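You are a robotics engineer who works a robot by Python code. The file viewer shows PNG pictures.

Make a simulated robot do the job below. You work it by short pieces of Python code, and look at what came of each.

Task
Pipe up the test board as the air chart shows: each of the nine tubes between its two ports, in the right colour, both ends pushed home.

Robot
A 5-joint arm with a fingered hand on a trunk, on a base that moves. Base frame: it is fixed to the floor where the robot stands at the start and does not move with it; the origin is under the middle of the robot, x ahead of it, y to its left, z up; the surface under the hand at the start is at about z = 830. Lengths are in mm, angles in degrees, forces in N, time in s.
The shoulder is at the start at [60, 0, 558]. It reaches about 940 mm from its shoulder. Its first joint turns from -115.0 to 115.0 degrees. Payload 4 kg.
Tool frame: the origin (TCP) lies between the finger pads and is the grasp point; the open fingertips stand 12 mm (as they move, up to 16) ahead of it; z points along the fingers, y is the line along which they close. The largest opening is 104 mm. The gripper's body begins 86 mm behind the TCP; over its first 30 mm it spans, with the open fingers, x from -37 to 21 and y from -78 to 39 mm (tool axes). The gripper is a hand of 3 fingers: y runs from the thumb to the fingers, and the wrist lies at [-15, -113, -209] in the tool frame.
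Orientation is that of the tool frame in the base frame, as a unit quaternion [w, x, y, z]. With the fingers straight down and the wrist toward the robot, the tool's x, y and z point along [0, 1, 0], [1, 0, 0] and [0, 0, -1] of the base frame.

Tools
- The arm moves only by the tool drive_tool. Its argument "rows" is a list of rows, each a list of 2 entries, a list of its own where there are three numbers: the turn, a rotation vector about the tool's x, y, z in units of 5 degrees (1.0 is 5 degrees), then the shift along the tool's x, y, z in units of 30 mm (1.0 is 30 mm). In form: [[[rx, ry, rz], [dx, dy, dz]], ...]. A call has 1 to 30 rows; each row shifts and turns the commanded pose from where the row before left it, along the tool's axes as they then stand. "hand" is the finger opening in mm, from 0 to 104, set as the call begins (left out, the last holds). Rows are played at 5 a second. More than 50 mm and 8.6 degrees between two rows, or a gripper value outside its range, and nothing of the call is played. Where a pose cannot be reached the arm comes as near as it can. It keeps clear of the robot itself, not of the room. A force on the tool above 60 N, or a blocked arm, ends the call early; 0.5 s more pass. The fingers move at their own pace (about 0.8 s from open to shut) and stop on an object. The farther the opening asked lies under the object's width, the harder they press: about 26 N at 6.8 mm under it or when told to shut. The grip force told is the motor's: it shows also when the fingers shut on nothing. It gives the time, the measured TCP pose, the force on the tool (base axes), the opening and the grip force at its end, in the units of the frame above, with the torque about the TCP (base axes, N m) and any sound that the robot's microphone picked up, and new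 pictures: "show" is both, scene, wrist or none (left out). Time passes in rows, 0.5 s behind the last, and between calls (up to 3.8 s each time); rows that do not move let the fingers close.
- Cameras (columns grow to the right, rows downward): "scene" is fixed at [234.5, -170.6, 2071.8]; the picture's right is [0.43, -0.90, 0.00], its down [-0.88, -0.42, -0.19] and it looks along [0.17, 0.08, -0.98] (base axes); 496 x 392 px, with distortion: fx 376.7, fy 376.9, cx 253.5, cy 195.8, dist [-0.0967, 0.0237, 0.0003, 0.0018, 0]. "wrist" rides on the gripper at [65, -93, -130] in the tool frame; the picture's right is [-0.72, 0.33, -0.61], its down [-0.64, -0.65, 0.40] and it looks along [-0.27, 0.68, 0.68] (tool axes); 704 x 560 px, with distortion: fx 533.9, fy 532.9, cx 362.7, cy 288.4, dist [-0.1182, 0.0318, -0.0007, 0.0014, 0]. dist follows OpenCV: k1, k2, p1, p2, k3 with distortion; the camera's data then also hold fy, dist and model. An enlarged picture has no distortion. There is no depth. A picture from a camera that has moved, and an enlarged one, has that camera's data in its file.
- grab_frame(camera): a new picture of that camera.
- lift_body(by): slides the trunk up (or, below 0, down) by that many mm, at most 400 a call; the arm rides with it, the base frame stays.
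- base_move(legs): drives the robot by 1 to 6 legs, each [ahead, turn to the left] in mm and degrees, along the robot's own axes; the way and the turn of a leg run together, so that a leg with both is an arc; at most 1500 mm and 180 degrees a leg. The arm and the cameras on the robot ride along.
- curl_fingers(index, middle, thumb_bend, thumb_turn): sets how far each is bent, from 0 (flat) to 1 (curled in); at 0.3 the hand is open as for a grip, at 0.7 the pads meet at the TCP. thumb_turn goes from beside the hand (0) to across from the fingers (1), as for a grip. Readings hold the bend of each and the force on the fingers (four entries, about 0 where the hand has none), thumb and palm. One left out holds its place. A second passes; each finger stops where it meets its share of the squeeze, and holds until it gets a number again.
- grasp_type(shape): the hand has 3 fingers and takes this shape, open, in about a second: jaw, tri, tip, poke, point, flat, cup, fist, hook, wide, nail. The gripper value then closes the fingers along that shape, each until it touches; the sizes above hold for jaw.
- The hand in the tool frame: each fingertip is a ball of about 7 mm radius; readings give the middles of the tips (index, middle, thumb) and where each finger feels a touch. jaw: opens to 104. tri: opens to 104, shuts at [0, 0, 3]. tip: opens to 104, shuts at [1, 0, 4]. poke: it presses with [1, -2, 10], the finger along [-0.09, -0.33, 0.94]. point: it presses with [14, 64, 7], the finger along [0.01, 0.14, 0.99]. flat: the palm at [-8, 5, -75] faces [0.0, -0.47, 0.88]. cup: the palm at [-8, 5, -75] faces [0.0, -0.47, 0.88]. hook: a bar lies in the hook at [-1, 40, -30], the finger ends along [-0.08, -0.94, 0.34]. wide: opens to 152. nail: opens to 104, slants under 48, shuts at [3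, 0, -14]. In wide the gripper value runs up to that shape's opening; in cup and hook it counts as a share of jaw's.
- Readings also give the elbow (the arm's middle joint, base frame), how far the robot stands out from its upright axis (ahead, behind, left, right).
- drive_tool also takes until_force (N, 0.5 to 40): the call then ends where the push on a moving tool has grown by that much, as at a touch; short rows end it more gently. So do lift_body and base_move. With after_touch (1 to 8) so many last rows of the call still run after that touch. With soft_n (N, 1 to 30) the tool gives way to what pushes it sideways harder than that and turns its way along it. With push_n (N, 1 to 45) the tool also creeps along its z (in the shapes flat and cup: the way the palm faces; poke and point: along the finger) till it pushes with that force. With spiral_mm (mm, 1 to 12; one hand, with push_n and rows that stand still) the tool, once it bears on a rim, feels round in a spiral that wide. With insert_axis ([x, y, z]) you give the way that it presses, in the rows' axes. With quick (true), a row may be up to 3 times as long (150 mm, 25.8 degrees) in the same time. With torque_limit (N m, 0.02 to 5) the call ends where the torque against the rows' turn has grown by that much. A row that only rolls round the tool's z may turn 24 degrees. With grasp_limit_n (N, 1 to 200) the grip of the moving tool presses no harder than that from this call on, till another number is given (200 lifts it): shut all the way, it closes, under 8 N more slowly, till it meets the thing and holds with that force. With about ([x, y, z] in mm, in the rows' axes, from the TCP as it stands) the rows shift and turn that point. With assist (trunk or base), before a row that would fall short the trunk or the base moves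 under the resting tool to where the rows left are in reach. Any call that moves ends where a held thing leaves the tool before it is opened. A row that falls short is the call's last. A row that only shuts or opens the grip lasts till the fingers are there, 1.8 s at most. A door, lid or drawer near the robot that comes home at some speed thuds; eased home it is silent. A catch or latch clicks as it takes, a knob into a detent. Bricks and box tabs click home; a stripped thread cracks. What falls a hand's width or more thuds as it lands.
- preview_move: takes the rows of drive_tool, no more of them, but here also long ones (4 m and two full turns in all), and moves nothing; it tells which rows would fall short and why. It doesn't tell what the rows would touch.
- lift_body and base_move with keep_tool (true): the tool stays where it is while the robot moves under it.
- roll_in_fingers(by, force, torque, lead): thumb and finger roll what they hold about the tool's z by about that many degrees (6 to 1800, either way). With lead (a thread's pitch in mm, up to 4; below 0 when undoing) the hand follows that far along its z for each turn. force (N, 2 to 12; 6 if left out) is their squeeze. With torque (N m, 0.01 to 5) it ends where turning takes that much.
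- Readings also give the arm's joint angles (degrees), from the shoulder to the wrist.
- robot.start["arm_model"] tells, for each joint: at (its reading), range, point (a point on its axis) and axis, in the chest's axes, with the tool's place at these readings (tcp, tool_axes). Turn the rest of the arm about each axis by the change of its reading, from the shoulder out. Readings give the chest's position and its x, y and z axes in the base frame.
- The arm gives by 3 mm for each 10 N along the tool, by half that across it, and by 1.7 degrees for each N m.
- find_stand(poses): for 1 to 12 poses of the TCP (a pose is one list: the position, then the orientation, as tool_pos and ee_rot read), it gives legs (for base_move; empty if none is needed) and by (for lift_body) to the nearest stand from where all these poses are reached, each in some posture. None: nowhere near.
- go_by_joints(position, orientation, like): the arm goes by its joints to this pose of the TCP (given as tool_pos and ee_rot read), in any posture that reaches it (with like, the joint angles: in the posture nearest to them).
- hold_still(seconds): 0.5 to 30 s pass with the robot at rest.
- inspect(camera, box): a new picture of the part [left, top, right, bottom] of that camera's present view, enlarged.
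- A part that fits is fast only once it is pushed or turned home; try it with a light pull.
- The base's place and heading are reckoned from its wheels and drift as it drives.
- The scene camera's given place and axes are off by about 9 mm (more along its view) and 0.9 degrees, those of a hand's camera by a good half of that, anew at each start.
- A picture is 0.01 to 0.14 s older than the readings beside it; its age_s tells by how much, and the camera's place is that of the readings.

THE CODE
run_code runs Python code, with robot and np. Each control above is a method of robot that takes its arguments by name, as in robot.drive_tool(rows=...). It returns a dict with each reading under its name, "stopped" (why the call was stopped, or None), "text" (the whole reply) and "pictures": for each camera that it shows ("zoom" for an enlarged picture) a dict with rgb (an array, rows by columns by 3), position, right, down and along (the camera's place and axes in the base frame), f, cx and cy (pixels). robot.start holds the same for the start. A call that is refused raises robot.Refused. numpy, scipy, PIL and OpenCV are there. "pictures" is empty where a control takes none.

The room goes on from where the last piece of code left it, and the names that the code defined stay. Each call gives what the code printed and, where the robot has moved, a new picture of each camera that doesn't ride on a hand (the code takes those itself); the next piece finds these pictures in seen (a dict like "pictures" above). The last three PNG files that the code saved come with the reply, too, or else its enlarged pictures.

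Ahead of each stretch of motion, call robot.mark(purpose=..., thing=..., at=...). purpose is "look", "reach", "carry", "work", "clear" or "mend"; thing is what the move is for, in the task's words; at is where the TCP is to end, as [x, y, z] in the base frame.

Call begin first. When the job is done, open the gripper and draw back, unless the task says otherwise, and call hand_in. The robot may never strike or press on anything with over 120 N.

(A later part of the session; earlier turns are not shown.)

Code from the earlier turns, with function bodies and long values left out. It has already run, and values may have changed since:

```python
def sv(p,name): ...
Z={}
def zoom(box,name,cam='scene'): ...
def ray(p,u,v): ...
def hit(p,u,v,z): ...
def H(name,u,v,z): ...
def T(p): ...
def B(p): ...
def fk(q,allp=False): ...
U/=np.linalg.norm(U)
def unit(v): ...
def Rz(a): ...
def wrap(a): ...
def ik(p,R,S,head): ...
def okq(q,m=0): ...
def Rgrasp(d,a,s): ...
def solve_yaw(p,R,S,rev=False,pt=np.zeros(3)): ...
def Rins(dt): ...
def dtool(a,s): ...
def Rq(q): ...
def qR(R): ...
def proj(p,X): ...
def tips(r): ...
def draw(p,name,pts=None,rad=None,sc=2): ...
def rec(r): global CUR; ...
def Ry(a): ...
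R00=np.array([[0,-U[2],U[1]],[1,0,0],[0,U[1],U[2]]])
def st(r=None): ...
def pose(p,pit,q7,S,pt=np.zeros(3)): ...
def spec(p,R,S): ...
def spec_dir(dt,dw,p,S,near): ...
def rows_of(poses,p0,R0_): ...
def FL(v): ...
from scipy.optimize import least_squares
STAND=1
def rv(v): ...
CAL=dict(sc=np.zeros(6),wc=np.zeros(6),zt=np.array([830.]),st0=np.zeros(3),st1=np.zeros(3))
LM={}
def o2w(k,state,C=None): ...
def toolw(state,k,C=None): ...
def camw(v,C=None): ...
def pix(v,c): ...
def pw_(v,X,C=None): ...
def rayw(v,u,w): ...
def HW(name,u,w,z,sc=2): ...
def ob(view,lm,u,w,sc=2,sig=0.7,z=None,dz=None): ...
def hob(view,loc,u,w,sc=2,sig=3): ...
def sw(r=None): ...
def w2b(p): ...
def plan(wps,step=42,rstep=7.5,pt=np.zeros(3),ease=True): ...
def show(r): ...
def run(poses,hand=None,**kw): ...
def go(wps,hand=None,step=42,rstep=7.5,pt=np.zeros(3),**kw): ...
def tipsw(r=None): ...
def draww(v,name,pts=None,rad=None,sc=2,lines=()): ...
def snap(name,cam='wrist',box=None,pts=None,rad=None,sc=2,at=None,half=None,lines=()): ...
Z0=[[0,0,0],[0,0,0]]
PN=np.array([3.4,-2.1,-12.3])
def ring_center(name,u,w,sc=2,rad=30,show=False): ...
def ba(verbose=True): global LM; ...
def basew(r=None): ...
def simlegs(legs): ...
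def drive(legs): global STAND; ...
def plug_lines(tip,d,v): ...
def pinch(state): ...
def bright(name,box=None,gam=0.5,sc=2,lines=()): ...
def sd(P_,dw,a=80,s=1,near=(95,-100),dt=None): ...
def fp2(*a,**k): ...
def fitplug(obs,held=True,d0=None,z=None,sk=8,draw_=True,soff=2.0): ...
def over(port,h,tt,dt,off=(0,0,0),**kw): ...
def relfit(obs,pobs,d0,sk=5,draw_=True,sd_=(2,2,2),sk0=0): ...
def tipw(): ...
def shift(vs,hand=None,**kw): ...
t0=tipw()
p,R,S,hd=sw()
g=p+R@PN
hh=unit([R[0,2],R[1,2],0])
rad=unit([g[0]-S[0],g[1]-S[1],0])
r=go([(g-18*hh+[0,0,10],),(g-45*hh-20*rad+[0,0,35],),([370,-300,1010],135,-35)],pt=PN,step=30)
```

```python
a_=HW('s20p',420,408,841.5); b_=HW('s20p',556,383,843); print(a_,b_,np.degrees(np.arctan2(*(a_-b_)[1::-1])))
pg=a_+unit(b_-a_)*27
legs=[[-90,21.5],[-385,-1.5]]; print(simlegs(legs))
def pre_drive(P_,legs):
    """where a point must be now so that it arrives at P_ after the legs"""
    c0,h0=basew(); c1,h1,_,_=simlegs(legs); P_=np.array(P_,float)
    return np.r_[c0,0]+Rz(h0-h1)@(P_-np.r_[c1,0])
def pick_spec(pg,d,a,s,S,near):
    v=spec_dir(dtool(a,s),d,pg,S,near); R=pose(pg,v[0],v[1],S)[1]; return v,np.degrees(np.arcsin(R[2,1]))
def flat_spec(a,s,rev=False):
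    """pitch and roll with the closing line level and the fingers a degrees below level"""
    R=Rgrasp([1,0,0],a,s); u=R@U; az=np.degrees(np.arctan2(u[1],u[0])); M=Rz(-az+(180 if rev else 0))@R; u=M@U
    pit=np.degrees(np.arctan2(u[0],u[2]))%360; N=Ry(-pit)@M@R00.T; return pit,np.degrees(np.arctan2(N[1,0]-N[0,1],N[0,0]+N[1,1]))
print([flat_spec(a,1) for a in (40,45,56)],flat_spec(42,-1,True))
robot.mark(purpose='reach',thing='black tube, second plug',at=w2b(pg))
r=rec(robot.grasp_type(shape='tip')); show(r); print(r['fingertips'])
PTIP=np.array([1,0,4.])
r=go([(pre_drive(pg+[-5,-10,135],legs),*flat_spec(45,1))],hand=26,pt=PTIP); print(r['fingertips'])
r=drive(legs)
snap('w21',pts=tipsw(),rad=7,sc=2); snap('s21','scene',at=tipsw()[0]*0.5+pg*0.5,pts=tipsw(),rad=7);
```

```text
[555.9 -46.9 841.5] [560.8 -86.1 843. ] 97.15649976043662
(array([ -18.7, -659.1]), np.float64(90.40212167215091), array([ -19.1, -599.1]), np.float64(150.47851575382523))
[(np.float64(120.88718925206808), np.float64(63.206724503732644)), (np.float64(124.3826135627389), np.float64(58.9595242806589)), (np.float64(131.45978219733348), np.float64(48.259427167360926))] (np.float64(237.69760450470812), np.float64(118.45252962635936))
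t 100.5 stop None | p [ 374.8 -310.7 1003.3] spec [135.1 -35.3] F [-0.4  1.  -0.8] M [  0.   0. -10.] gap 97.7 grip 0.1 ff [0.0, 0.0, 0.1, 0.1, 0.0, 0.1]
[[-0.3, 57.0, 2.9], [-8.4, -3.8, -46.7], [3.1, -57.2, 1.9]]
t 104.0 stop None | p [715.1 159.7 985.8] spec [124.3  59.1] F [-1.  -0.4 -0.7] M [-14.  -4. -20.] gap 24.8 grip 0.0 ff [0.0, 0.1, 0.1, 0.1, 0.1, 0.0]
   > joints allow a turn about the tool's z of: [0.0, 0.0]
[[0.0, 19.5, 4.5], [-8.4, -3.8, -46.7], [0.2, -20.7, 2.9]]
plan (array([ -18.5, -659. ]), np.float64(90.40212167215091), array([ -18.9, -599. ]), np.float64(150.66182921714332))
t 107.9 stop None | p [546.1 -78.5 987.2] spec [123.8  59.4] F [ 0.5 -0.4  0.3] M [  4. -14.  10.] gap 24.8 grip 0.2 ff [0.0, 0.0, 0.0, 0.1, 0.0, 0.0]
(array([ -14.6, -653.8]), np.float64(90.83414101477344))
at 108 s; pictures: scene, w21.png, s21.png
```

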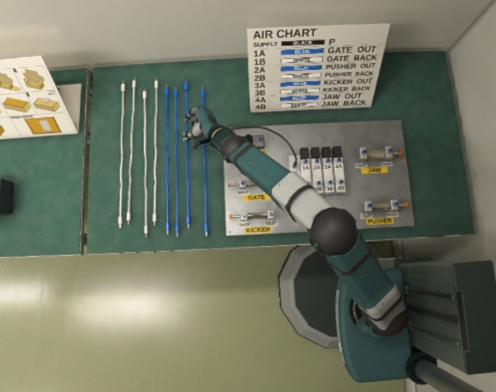

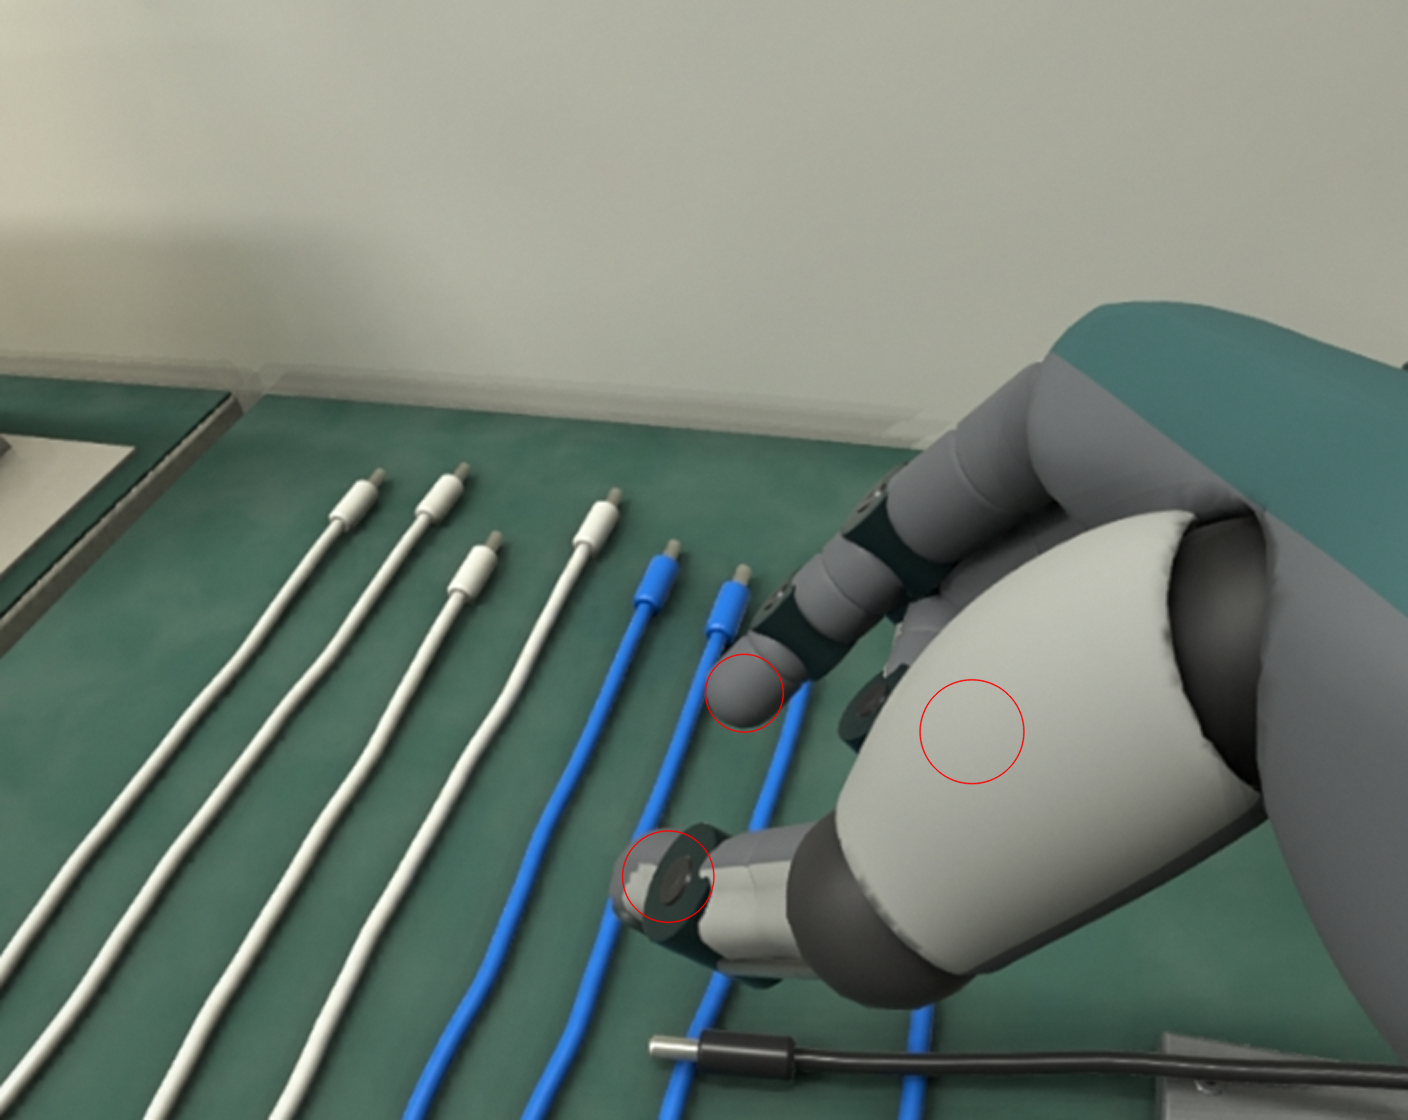

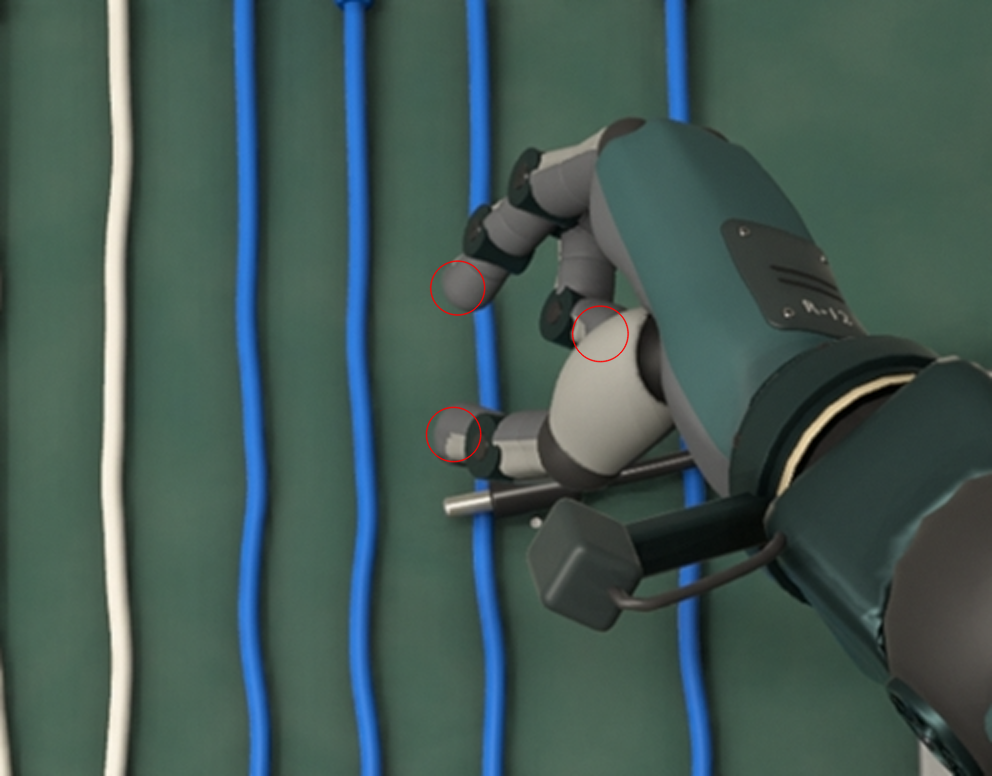

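```python
def reg(wobs=(),hobs=(),prior=(8,8,0.4)):
    """stand offset only. wobs: (view,landmark,u,w,sc); hobs: (view,finger index,u,w)"""
    k='st%d'%STAND; x0=CAL[k].copy()
    def f(x):
        C=dict(CAL); C[k]=x; e=[(x-x0)/np.array(prior)]
        for vn,l,u,w,sc in wobs: e.append((pw_(Z[vn],LM[l],C)[0]-[(u+0.5)/sc-0.5,(w+0.5)/sc-0.5])/2.5)
        for vn,i,u,w in hobs:
            v=Z[vn]; p,R=toolw(v['state'],v['stand'],C); e.append((pw_(v,p+R@np.array(v['state']['fingertips'][i]),C)[0]-[(u+0.5)/2-0.5,(w+0.5)/2-0.5])/1.5)
        return np.concatenate(e)
    s=least_squares(f,x0); a=sw()[0]; CAL[k]=s.x; print('reg: hand moved by',sw()[0]-a,'dth %.2f'%(s.x-x0)[2],'res',s.fun[3:])
reg([('w21',n,*b,2) for n,b in dict(fw1=(380,472),fw2=(464,467),fw3=(496,535),fw4=(616,492),fb1=(674,544),fb2=(744,569)).items()],[('s21',0,463,285),('s21',2,455,433)])
tip,d=fitplug([('s20p',0,420,408,2),('s20p',14,467,399,2),('s20p',40,555,383,2),('w21',0,651,1046,2),('w21',14,702,1051,2),('w21',40,793,1059,2)],held=False,d0=[0,1,0],soff=0.01,draw_=False)
p,R,S,hd=sw(); pg=tip-27*d; print(pg,S)
for a in (40,45,50): pp,RR=pose(pg,*flat_spec(a,1),S,PTIP); dd=RR@dtool(a,1); print(a,'az',np.degrees(np.arctan2(dd[1],dd[0])),ik(pp,RR,S,hd)[0])
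```

```text
reg: hand moved by [ 0.4 -1.4  0. ] dth -0.56 res [ 0.4  0.7  0.5  0.5  0.7  0.5  0.4  0.3  0.6  0.2  0.4  0.1  0.1  0.3  0.9 -0.2]
fit cost 8.2 tip [550.2 -48.9 856.4] d [-28.  88.  39.] tilt from down 112.8 az 107.5 scene off [ 0. -0.] scale 1.006
[557.7 -72.6 845.9] [ -20.1 -589.8 1077.1]
40 az 83.33692737350147 [ 51.5  59.8  79.7 -18.6  63.2]
45 az 85.65189151868026 [ 51.4  59.3  77.6 -12.5  59. ]
50 az 88.40940786548758 [51.4 59.2 74.9 -6.4 54.4]
at 108 s; pictures: none, as the robot has not moved
```

```python
tip,d=fitplug([('s20p',0,420,408,2),('s20p',14,467,399,2),('s20p',40,555,383,2)],held=False,d0=[0,1,0],z=842.3,soff=0.01,draw_=False)
pg=tip-28*d; PTIP=np.array([0.3,-0.6,3.8]); fs=flat_spec(45,1)
r=go([(pg+[0,0,45],*fs),(pg+[0,0,14],*fs)],pt=PTIP,step=35)
r=go([(pg,*fs)],pt=PTIP,step=7,until_force=4); print(tipsw(),pg)
snap('w22',at=pg,pts=tipsw(),rad=7,sc=1,lines=plug_lines(tip,d,Z['w21'])[:3]); snap('s22','scene',at=pg,pts=tipsw(),rad=7,half=30);
```

```text
fit cost 0.3 tip [555.7 -46.7 842.1] d [-14.  99.  -1.] tilt from down 89.5 az 97.8 scene off [ 0. -0.] scale 0.989
t 109.3 stop None | p [561.9 -75.9 858.2] spec [124.2  58.6] F [0.4 0.7 0.8] M [14.  4.  0.] gap 24.8 grip 0.1 ff [0.1, 0.0, 0.1, 0.0, 0.0, 0.1]
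   > joints allow a turn about the tool's z of: [0.0, 0.0]
t 110.2 stop None | p [558.1 -77.4 844.8] spec [124.5  58.9] F [-0.9  0.9  0.6] M [ 22.  -1. -30.] gap 24.8 grip 0.1 ff [0.0, 0.1, 0.1, 0.0, 0.0, 0.0]
   > joints allow a turn about the tool's z of: [0.0, 0.0]
[[ 577.8  -75.8  841.6]
 [ 551.4 -116.   871.9]
 [ 537.6  -73.7  842.9]] [559.5 -74.5 842.4]
at 110 s; pictures: scene, w22.png, s22.png
```

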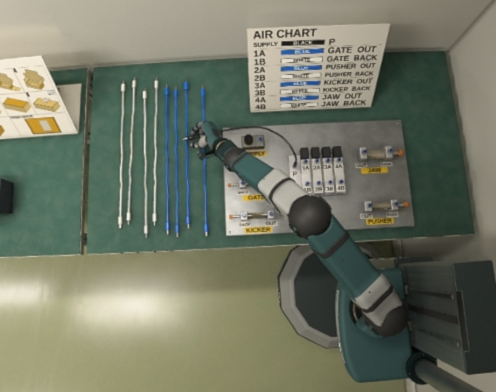

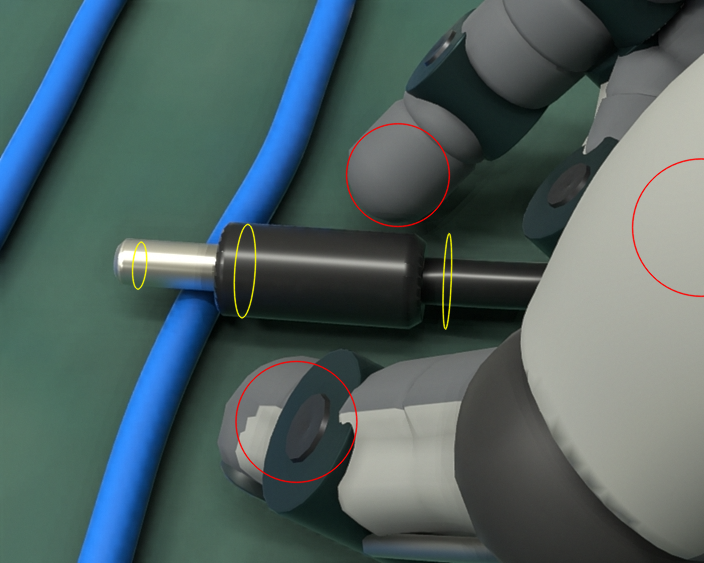

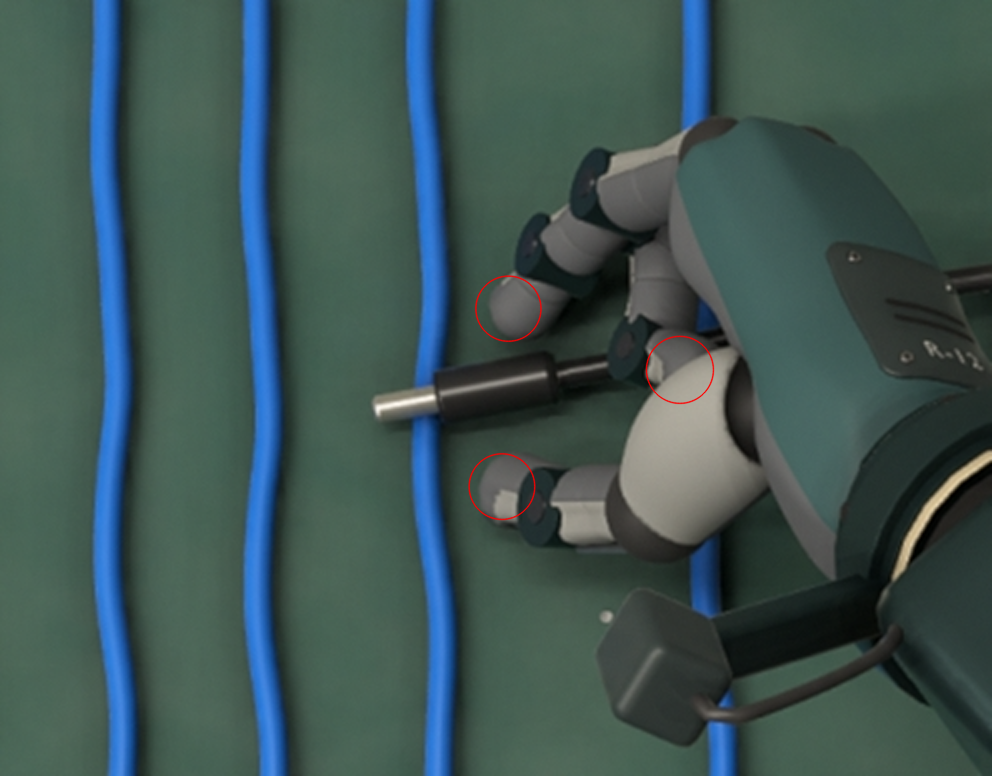

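```python
tt=PTIP
r=shift([[0.8,2.5,0],[0.8,2.5,0]],hand=14)
r=rec(robot.drive_tool(rows=[Z0],hand=0,grasp_limit_n=200)); show(r); print(r['fingertips'])
snap('w23',at=pg,sc=1); snap('s23','scene',at=pg,half=30);
```

```text
t 111.2 stop None | p [559.6 -75.  845. ] spec [124.6  59. ] F [ 0.  -0.1 -0.3] M [31. -6. 20.] gap 13.0 grip 0.1 ff [0.0, 0.0, 0.1, 0.1, 0.1, 0.0]
   > joints allow a turn about the tool's z of: [0.0, 0.0]
t 112.3 stop None | p [559.6 -76.  847.1] spec [124.4  58.9] F [-0.3 -1.1  3.3] M [ 18. -10.  10.] gap 3.1 grip 25.7 ff [0.0, 0.0, 0.0, 0.0, 0.1, 0.0]
   > mean force: [0.38, -0.06, 1.76]
   > joints allow a turn about the tool's z of: [0.0, 0.0]
[[1.5, 2.3, 2.5], [-9.0, -3.8, -51.9], [0.7, -6.3, 1.5]]
at 112 s; pictures: scene, w23.png, s23.png
```

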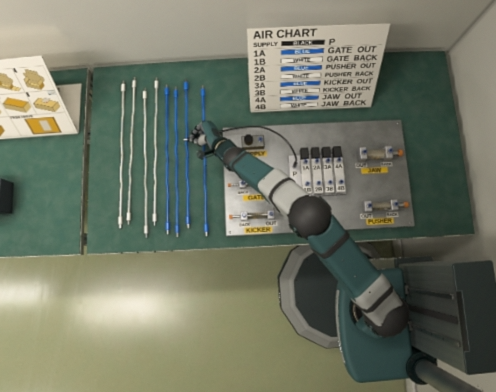

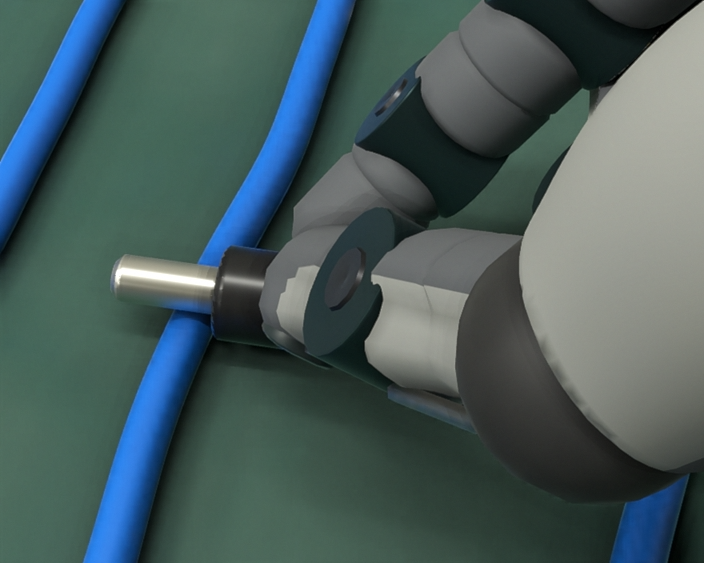

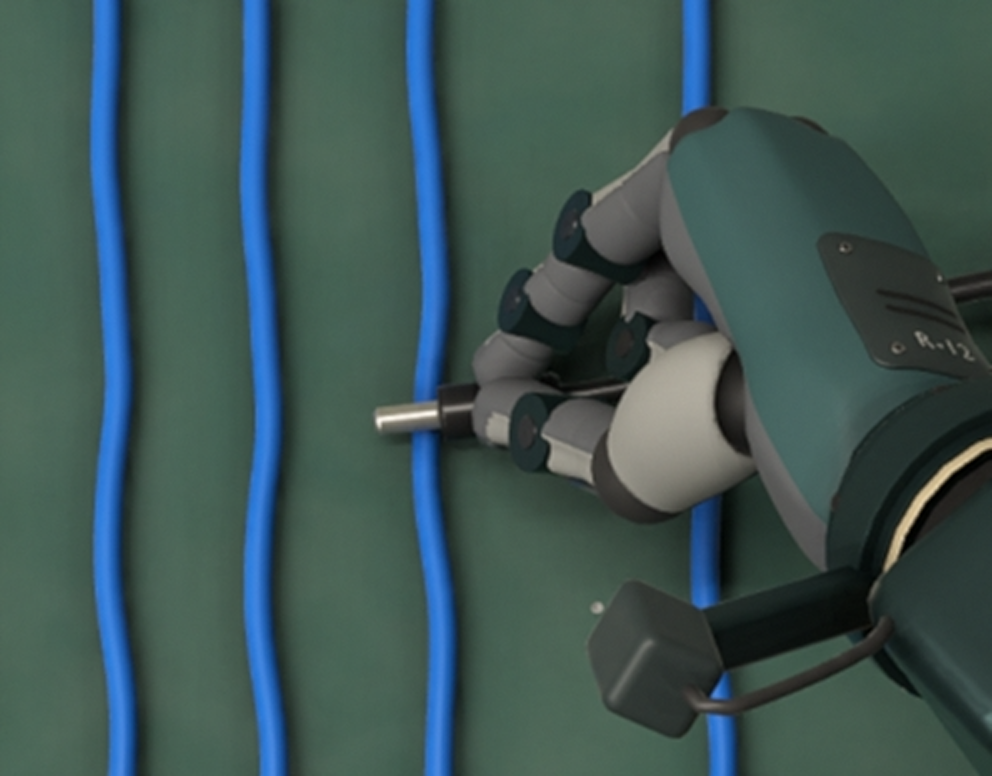

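```python
robot.mark(purpose='mend',thing='black tube, second plug: grip anew',at=w2b(pg))
r=shift([[0,0,6],[0,0,16]],hand=26)
r=rec(robot.grasp_type(shape='nail')); show(r)
snap('s24','scene',at=pg,half=30);
```

```text
t 113.2 stop None | p [560.8 -75.1 860. ] spec [124.6  58.9] F [ 0.2  0.4 -0.3] M [-4. 14. 10.] gap 22.5 grip 0.1 ff [0.0, 0.0, 0.0, 0.0, 0.0, 0.0]
   > joints allow a turn about the tool's z of: [0.0, 0.0]
t 114.1 stop None | p [560.5 -75.4 860.4] spec [124.7  58.9] F [-0.6 -0.1  0.4] M [-14.  -4. -10.] gap 100.6 grip 0.1 ff [0.0, 0.0, 0.1, 0.1, 0.0, 0.0]
at 114 s; pictures: scene, s24.png
```

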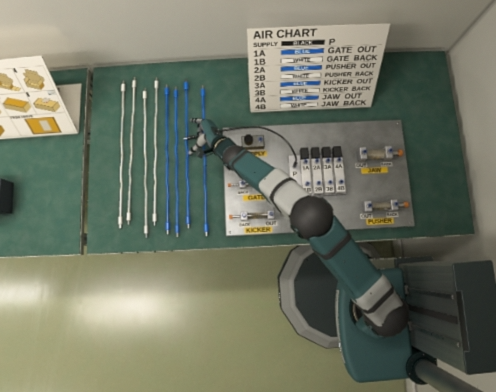

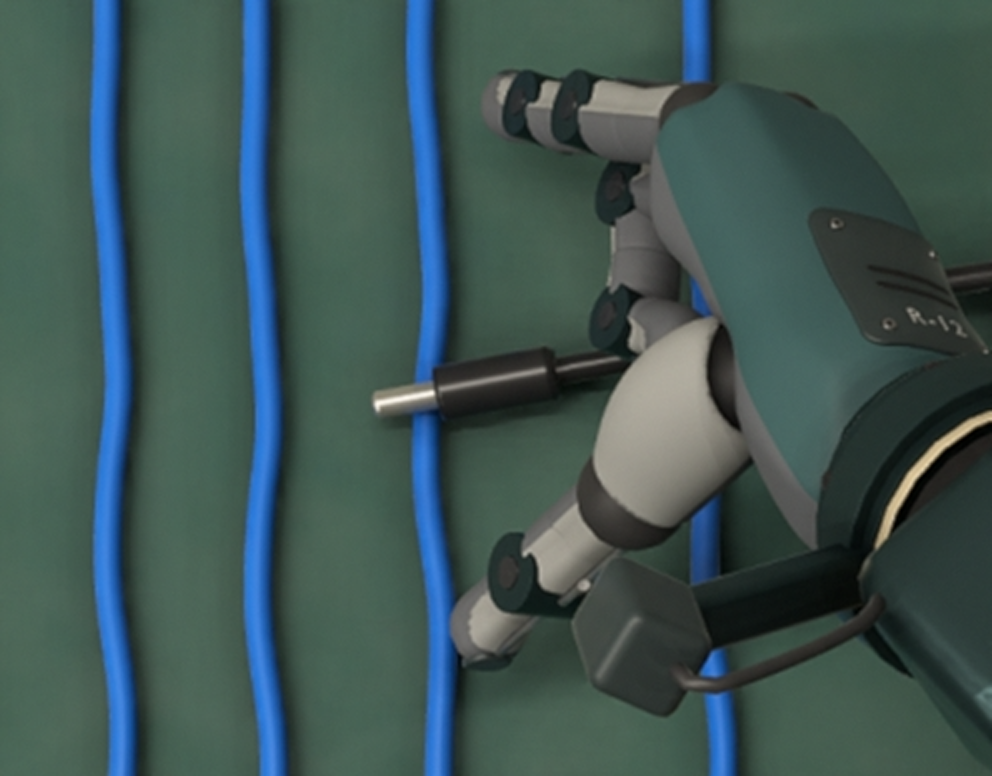

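```python
reg([],[('s22',0,516,311),('s22',2,511,487)],prior=(3,3,0.01))
tip,d=fitplug([('s24',0,375,404,2),('s24',14,437,393,2),('s24',40,553,373,2)],held=False,d0=[0,1,0],z=842,soff=0.01,draw_=False)
pg=tip-27.5*d; PN=np.array([2.5,-1.8,-14.3]); fs=flat_spec(51,1)
r=rec(robot.drive_tool(rows=[Z0],hand=26))
r=go([(pg+[0,0,14],*fs),(pg+[0,0,-1.5],*fs)],pt=PN,step=9,until_force=4); print(tipsw(),pg)
snap('w25',at=pg,pts=tipsw(),rad=7,sc=1); snap('s25','scene',at=pg,pts=tipsw(),rad=7,half=30);
```

```text
reg: hand moved by [-0.5 -1.8  0. ] dth -0.00 res [ 0.2 -0.3 -0.3  0.3]
fit cost 1.0 tip [557.8 -46.6 841.6] d [-12.  99.  -2.] tilt from down 88.8 az 96.9 scene off [ 0. -0.] scale 0.978
t 118.5 stop None | p [562.8 -67.1 828.4] spec [128.3  53.9] F [-0.8  0.3  1.1] M [-36.  -3. -30.] gap 26.1 grip 0.0 ff [0.1, 0.0, 0.0, 0.0, 0.1, 0.0]
   > joints allow a turn about the tool's z of: [0.0, 0.0]
[[ 582.2  -74.9  840. ]
 [ 558.6 -104.3  859.4]
 [ 540.7  -75.3  841.7]] [561.1 -73.9 842.1]
at 119 s; pictures: scene, w25.png, s25.png
```

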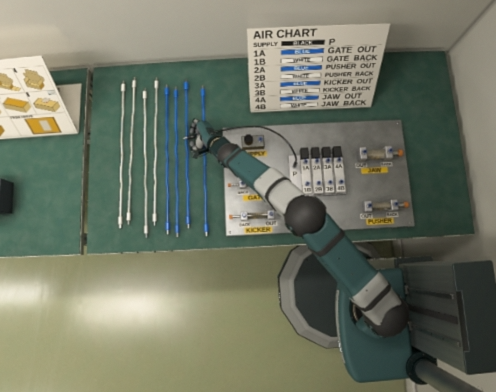

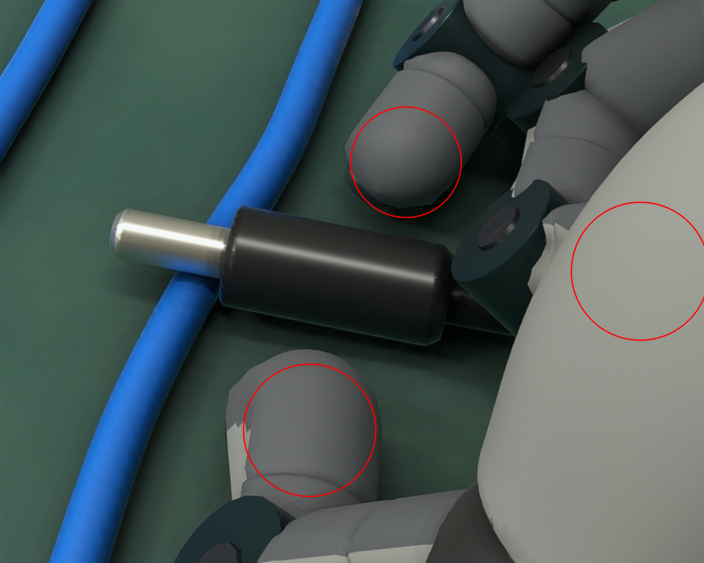

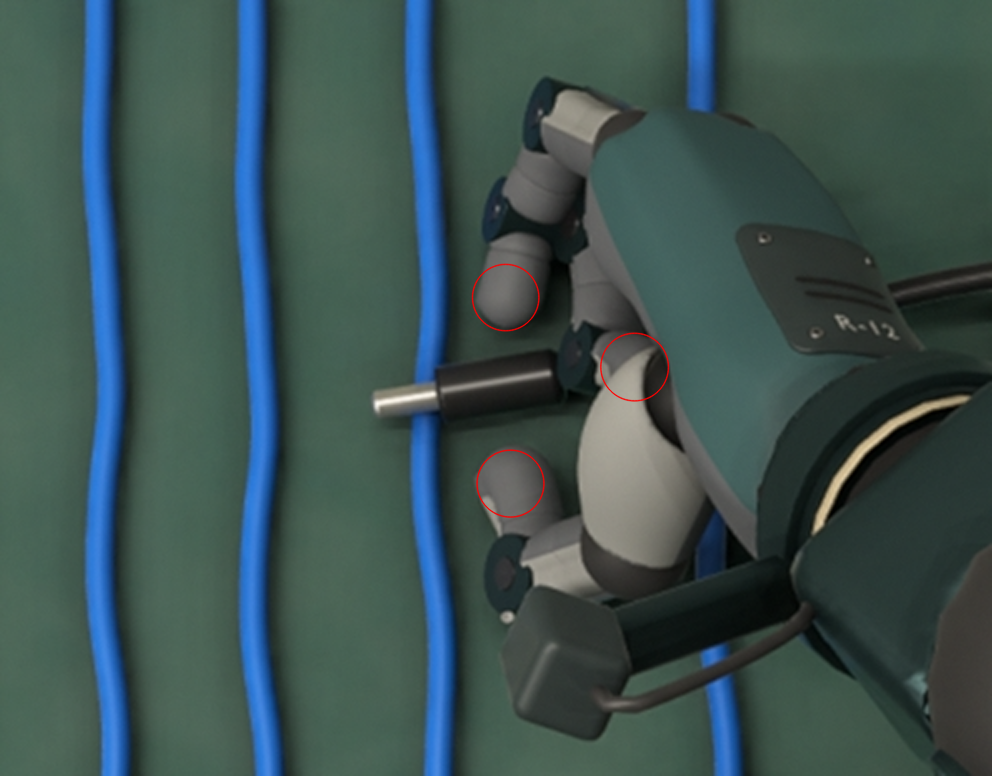

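```python
tt=PN
r=shift([[0,0.7,-1.5],[0,0.7,-1.8]],hand=0,grasp_limit_n=7)
r=rec(robot.drive_tool(rows=[Z0],hand=0,grasp_limit_n=200)); show(r); print(r['fingertips'],tipsw())
snap('w26',at=pg,sc=1);
```

```text
t 120.3 stop None | p [561.2 -67.4 828.2] spec [128.4  54. ] F [ 0.5 -0.3  2.6] M [-18.  10.  10.] gap 12.2 grip 0.0 ff [0.2, 0.0, 0.0, 0.0, 0.0, 0.1]
   > joints allow a turn about the tool's z of: [0.0, 0.0]
t 121.1 stop None | p [561.1 -66.9 827.7] spec [128.4  53.9] F [-0.8 -1.1  1.9] M [-23. -22.  30.] gap 9.3 grip 21.5 ff [20.2, 0.0, 0.0, 0.0, 20.1, 0.0]
   > mean force: [-0.02, -0.03, 2.28]
   > touch: [[4.2, 5.5, -8.6], -, [4.8, -5.8, -10.2]]
   > joints allow a turn about the tool's z of: [0.0, 0.0]
[[5.5, 10.7, -14.4], [-9.1, -4.8, -50.9], [2.9, -11.1, -16.0]] [[ 571.8  -71.9  842.3]
 [ 555.9 -106.1  861.3]
 [ 550.   -74.6  842. ]]
at 121 s; pictures: scene, w26.png
```

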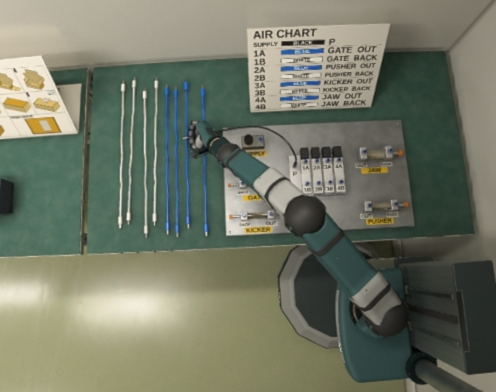

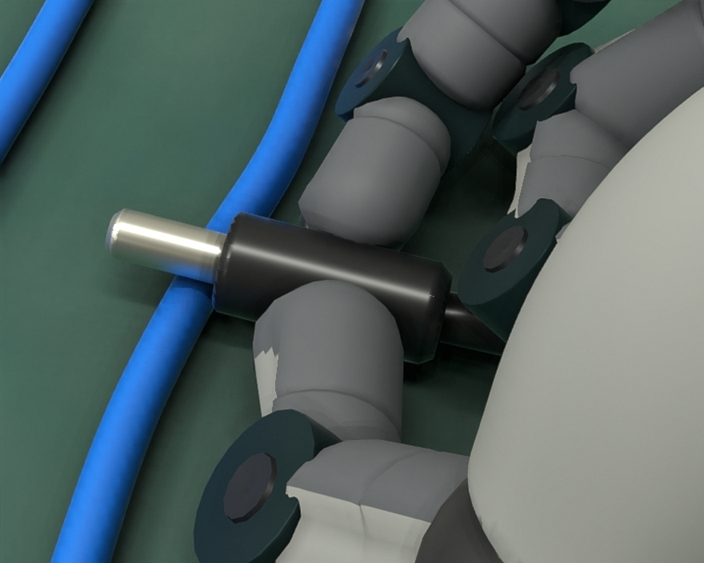

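```python
robot.mark(purpose='carry',thing='black tube, second plug to SUPPLY',at=w2b(LM['S']+[0,0,10]))
p,R,S,hd=sw(); g=p+R@PN; dt=dtool(51,1)
w=sd([530,-270,1010],[0,0.86,-0.5],dt=dt,near=(180,20)); print(w)
r=go([(g+[0,0,18],*fs)],pt=PN,step=9)
if r['finger forces'][0]>10:
    r=go([(g+[-5,-50,90],145,45),(w[0],180,w[2])],pt=PN,step=35,rstep=7); print(r['fingertips'])
    legs=[[140,-7],[145,-3]]; print(simlegs(legs))
snap('w27',at=sw()[0],sc=1);
```

```text
(array([ 530., -270., 1010.]), np.float64(180.00386627582947), np.float64(52.88544061705384))
t 122.4 stop None | p [561.8 -66.  845.3] spec [128.2  53.5] F [ 0.3 -1.1 -0.5] M [ 14.   4. -10.] gap 7.8 grip 11.8 ff [9.4, 0.0, 0.0, 0.0, 9.4, 0.0]
   > touch: [[3.9, 5.9, -11.3], -, [3.1, -4.9, -11.6]]
   > joints allow a turn about the tool's z of: [0.0, 0.0]
at 122 s; pictures: scene, w27.png
```

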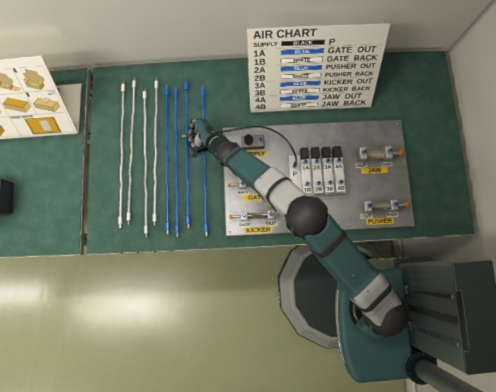

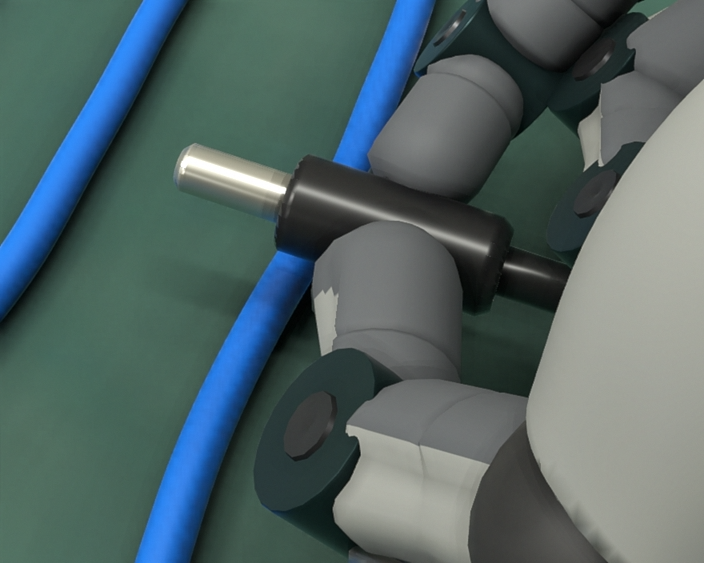

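```python
r=rec(robot.drive_tool(rows=[Z0],hand=0,grasp_limit_n=200)); show(r); print(r['fingertips'])
```

```text
t 122.7 stop None | p [561.8 -66.  845.3] spec [128.2  53.5] F [0.  0.9 0. ] M [-14. -26.  20.] gap 7.8 grip 11.6 ff [9.5, 0.0, 0.0, 0.0, 9.5, 0.0]
   > mean force: [0.24, 0.3, 0.09]
   > touch: [[3.1, 5.9, -10.8], -, [3.4, -5.2, -11.0]]
   > joints allow a turn about the tool's z of: [0.0, 0.0]
[[2.6, 11.1, -13.4], [-7.9, -2.9, -57.7], [2.9, -11.1, -16.0]]
at 123 s; pictures: scene
```

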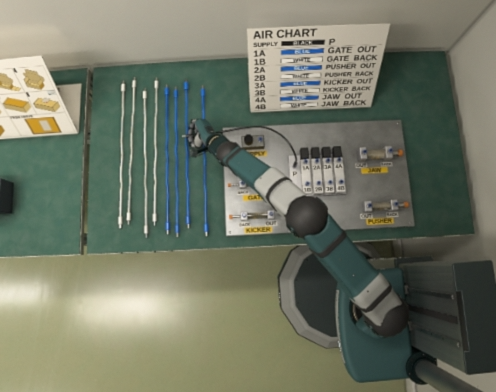

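```python
r=rec(robot.drive_tool(rows=[Z0],hand=0,grasp_limit_n=9)); show(r)
r=rec(robot.drive_tool(rows=[Z0]*2,hand=0,grasp_limit_n=200)); show(r); print(r['fingertips'])
```

```text
t 123.4 stop None | p [561.8 -66.1 845.2] spec [128.2  53.5] F [ 0.8  0.2 -0.1] M [-10. -40.  20.] gap 7.7 grip 5.2 ff [4.6, 0.1, 0.1, 0.0, 4.5, 0.0]
   > mean force: [-0.02, 0.18, -0.28]
   > touch: [[1.9, 5.9, -12.3], -, [3.3, -5.6, -12.0]]
   > joints allow a turn about the tool's z of: [0.0, 0.0]
t 124.2 stop None | p [561.8 -66.1 845.3] spec [128.2  53.5] F [-0.   0.4  0.1] M [ 14.  26. -10.] gap 7.2 grip 11.9 ff [9.5, 0.1, 0.1, 0.0, 9.8, 0.0]
   > mean force: [0.03, 0.08, -0.34]
   > touch: [[3.2, 6.1, -10.6], -, [3.8, -4.8, -11.0]]
   > joints allow a turn about the tool's z of: [0.0, 0.0]
[[2.8, 9.7, -14.3], [-7.9, -2.0, -59.5], [2.9, -11.1, -16.0]]
at 124 s; pictures: scene
```

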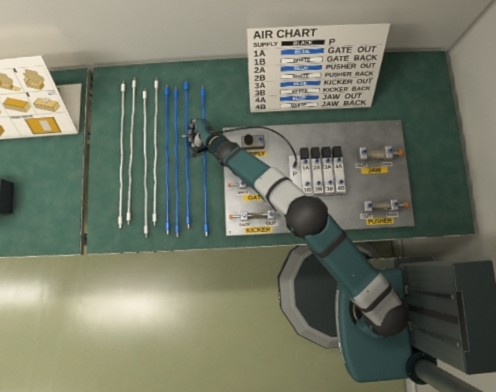

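```python
robot.mark(purpose='mend',thing='black tube, second plug: grip anew',at=w2b(pg))
fs=flat_spec(55,1)
r=go([(pg+[0,0.5,0.5],*fs)],pt=PN,step=9)
r=shift([[0,0,-1],[0,0,-3],[0,0,-4]],hand=22); print(tipsw())
snap('w28',at=pg,sc=1)
r=shift([[0,0,-0.5],[0,0,-1],[0,0,-1],[0,0,-1]],hand=0,grasp_limit_n=6); print(tipsw(),r['fingertips'])
snap('w29',at=pg,sc=1);
```

```text
t 125.1 stop None | p [561.4 -66.6 829.1] spec [131.   49.3] F [-0.1 -0.6  0.9] M [36.  3. 20.] gap 7.1 grip 11.5 ff [9.6, 0.0, 0.0, 0.1, 9.7, 0.0]
   > touch: [[4.7, 6.4, -10.3], -, [3.6, -6.2, -11.2]]
   > joints allow a turn about the tool's z of: [0.0, 0.0]
t 126.2 stop None | p [562.3 -67.8 826.1] spec [130.9  49.2] F [-1.3 -1.3  1.6] M [-15. -49. -20.] gap 22.3 grip 0.0 ff [0.1, 0.0, 0.0, 0.0, 0.1, 0.0]
   > joints allow a turn about the tool's z of: [0.0, 0.0]
[[ 582.   -73.2  838.6]
 [ 560.2 -103.2  862.8]
 [ 543.7  -74.8  840.6]]
t 127.5 stop None | p [562.7 -68.1 825.9] spec [131.  49.] F [-0.7 -0.6  3.7] M [-40.  10. -30.] gap 16.0 grip 0.0 ff [0.4, 0.1, 0.2, 0.0, 0.6, 0.0]
   > mean force: [-0.16, -0.38, 3.28]
   > touch: [-, -, [-1.8, -15.2, -7.4]]
   > joints allow a turn about the tool's z of: [0.0, 0.0]
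[[ 578.6  -72.4  838.2]
 [ 559.9 -103.   861. ]
 [ 551.4  -73.7  839.3]] [[3.0, 15.7, -12.9], [-8.5, -4.1, -48.6], [3.4, -11.5, -14.0]]
at 127 s; pictures: scene, w28.png, w29.png
```

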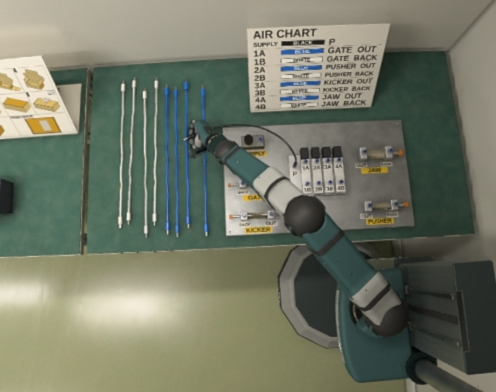

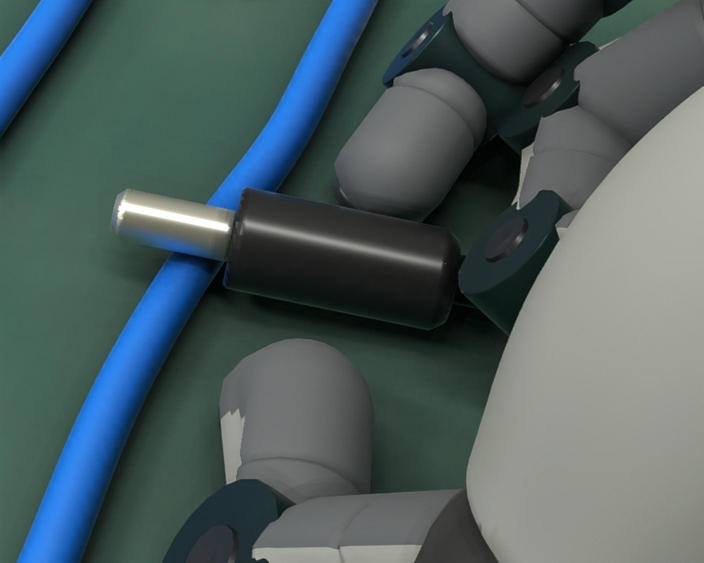

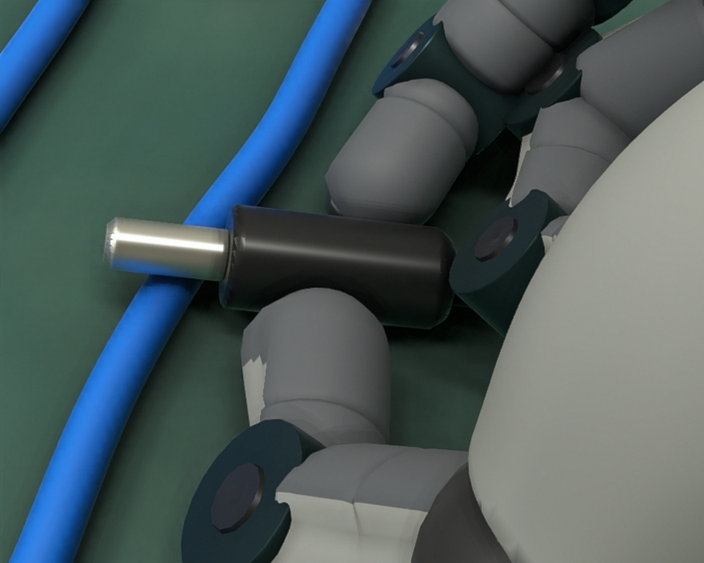

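```python
r=rec(robot.drive_tool(rows=[Z0]*3,hand=0,grasp_limit_n=6)); show(r); print(r['fingertips'])
if min(r['finger forces'][0],r['finger forces'][4])>2.5:
    r=shift([[0,0,5],[0,0,11],[0,0,17]]); print(r['fingertips'])
    r=rec(robot.drive_tool(rows=[Z0]*2,hand=0,grasp_limit_n=200)); show(r); print(r['fingertips'])
snap('w30',at=sw()[0]+sw()[1]@PN,sc=1);
```

```text
t 128.5 stop None | p [563.1 -67.2 823.5] spec [131.1  49. ] F [ 0.8 -0.3  1.9] M [-18. -13.  10.] gap 12.5 grip 5.6 ff [1.2, 0.0, 0.0, 0.0, 1.9, 0.0]
   > mean force: [-0.04, -0.15, 2.6]
   > touch: [[1.7, 8.8, -14.9], -, [4.8, -5.0, -13.5]]
   > joints allow a turn about the tool's z of: [0.0, 0.0]
[[2.6, 12.9, -14.6], [-9.1, -3.7, -53.1], [3.2, -11.2, -15.7]]
at 129 s; pictures: scene, w30.png
```

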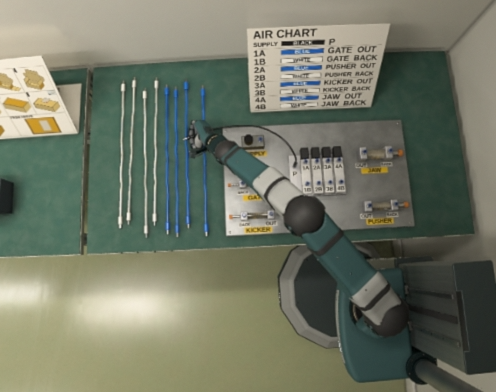

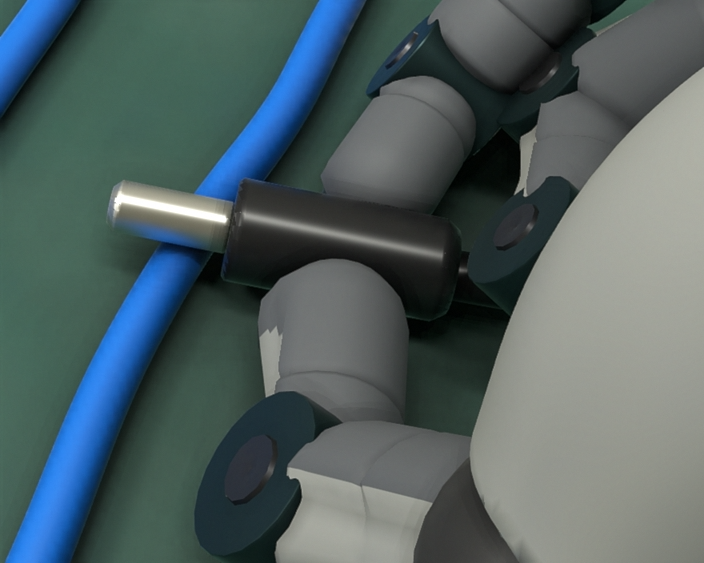

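```python
print(tipsw())
r=rec(robot.drive_tool(rows=[Z0]*2,hand=0,grasp_limit_n=200)); show(r); print(r['fingertips'])
robot.mark(purpose='carry',thing='black tube, second plug to SUPPLY',at=w2b(LM['S']+[0,0,10]))
if r['grip_force']>22:
    p,R,S,hd=sw(); g=p+R@PN
    r=go([(g+[0,-2,25],*fs),(g+[-8,-60,100],150,50),([530,-270,1010],180,52)],pt=PN,step=35,rstep=7); print(r['fingertips'])
legs=[[140,-7],[145,-3]]; print(basew(),simlegs(legs))
snap('w31',at=sw()[0]+sw()[1]@PN,sc=1);
```

```text
[[ 576.3  -72.9  836.9]
 [ 560.9 -105.   862. ]
 [ 552.2  -73.9  838.3]]
t 129.7 stop None | p [563.1 -67.  823.5] spec [131.   49.2] F [ 1.6 -0.1  1.9] M [-21.  45. -10.] gap 8.5 grip 11.7 ff [17.3, 0.0, 0.1, 0.1, 16.4, 0.1]
   > mean force: [0.07, -0.06, 0.91]
   > touch: [[4.0, 8.2, -12.9], -, [5.4, -3.7, -12.6]]
   > joints allow a turn about the tool's z of: [0.0, 0.0]
[[2.4, 10.9, -14.6], [-8.5, -3.2, -57.7], [3.0, -9.1, -15.7]]
(array([ -20.3, -651.2]), np.float64(90.31006292130908)) (array([   8.1, -368. ]), np.float64(80.31006292130908), array([  18.2, -308.9]), np.float64(155.87604667988654))
at 130 s; pictures: scene, w31.png
```

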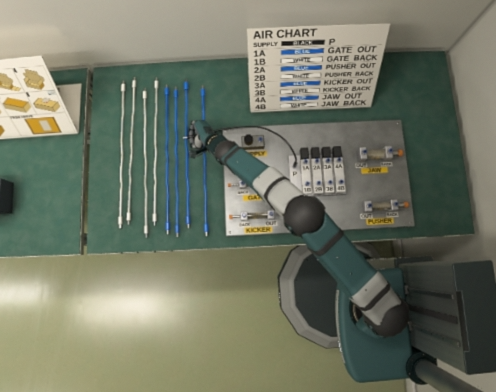

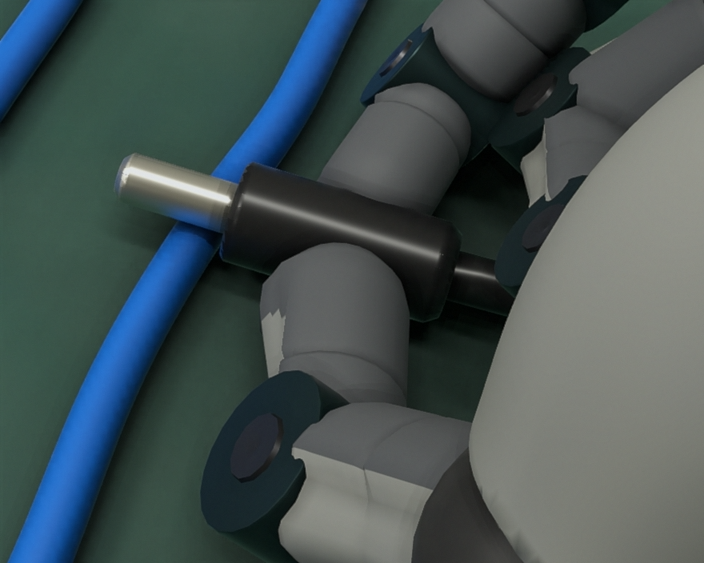

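```python
robot.mark(purpose='mend',thing='black tube, second plug: grip anew',at=w2b(pg))
r=rec(robot.drive_tool(rows=[Z0],hand=19)); show(r); print(r['fingertips'],tipsw())
r=rec(robot.drive_tool(rows=[Z0],hand=0,grasp_limit_n=200)); show(r); print(r['fingertips'],r['bend'])
r=rec(robot.hold_still(seconds=0.5)); show(r); print(r['fingertips'])
snap('w32',at=sw()[0]+sw()[1]@PN,sc=1);
```

```text
t 131.1 stop None | p [562.9 -67.  823.5] spec [131.   49.2] F [0.6 0.  1.2] M [-59. -25. -20.] gap 17.5 grip 0.1 ff [1.0, 0.0, 0.0, 0.0, 0.1, 0.0]
   > mean force: [0.32, 0.1, 1.59]
   > touch: [[-3.1, 18.7, -9.2], -, -]
   > joints allow a turn about the tool's z of: [0.0, 0.0]
[[2.7, 16.5, -15.5], [-9.0, -3.1, -58.7], [3.0, -15.0, -16.5]] [[ 579.6  -73.   837.8]
 [ 561.2 -108.   866.5]
 [ 548.1  -74.4  838.8]]
t 132.0 stop None | p [563.3 -67.4 823.2] spec [131.   49.1] F [-0.9  1.1  1.3] M [-36.  -3.  10.] gap 10.7 grip 20.4 ff [10.7, 0.1, 0.0, 0.0, 10.1, 0.1]
   > mean force: [-0.13, 0.18, 1.84]
   > touch: [[3.9, 6.1, -12.9], -, [7.2, -6.2, -12.4]]
   > joints allow a turn about the tool's z of: [0.0, 0.0]
[[3.7, 10.1, -15.0], [-8.8, -3.8, -50.2], [3.3, -11.5, -16.3]] [0.75, 0.95, 0.5, 1.0]
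t 132.6 stop None | p [563.3 -67.4 823.5] spec [131.2  49.2] F [ 2.4 -0.5  2.4] M [14.  4.  0.] gap 7.4 grip 16.7 ff [11.9, 0.0, 0.1, 0.0, 11.2, 0.0]
   > mean force: [0.51, -0.02, 1.62]
   > touch: [[3.9, 6.3, -13.1], -, [4.4, -5.7, -13.5]]
[[3.5, 9.9, -14.1], [-9.3, -3.7, -55.3], [3.3, -11.5, -16.3]]
at 133 s; pictures: scene, w32.png
```

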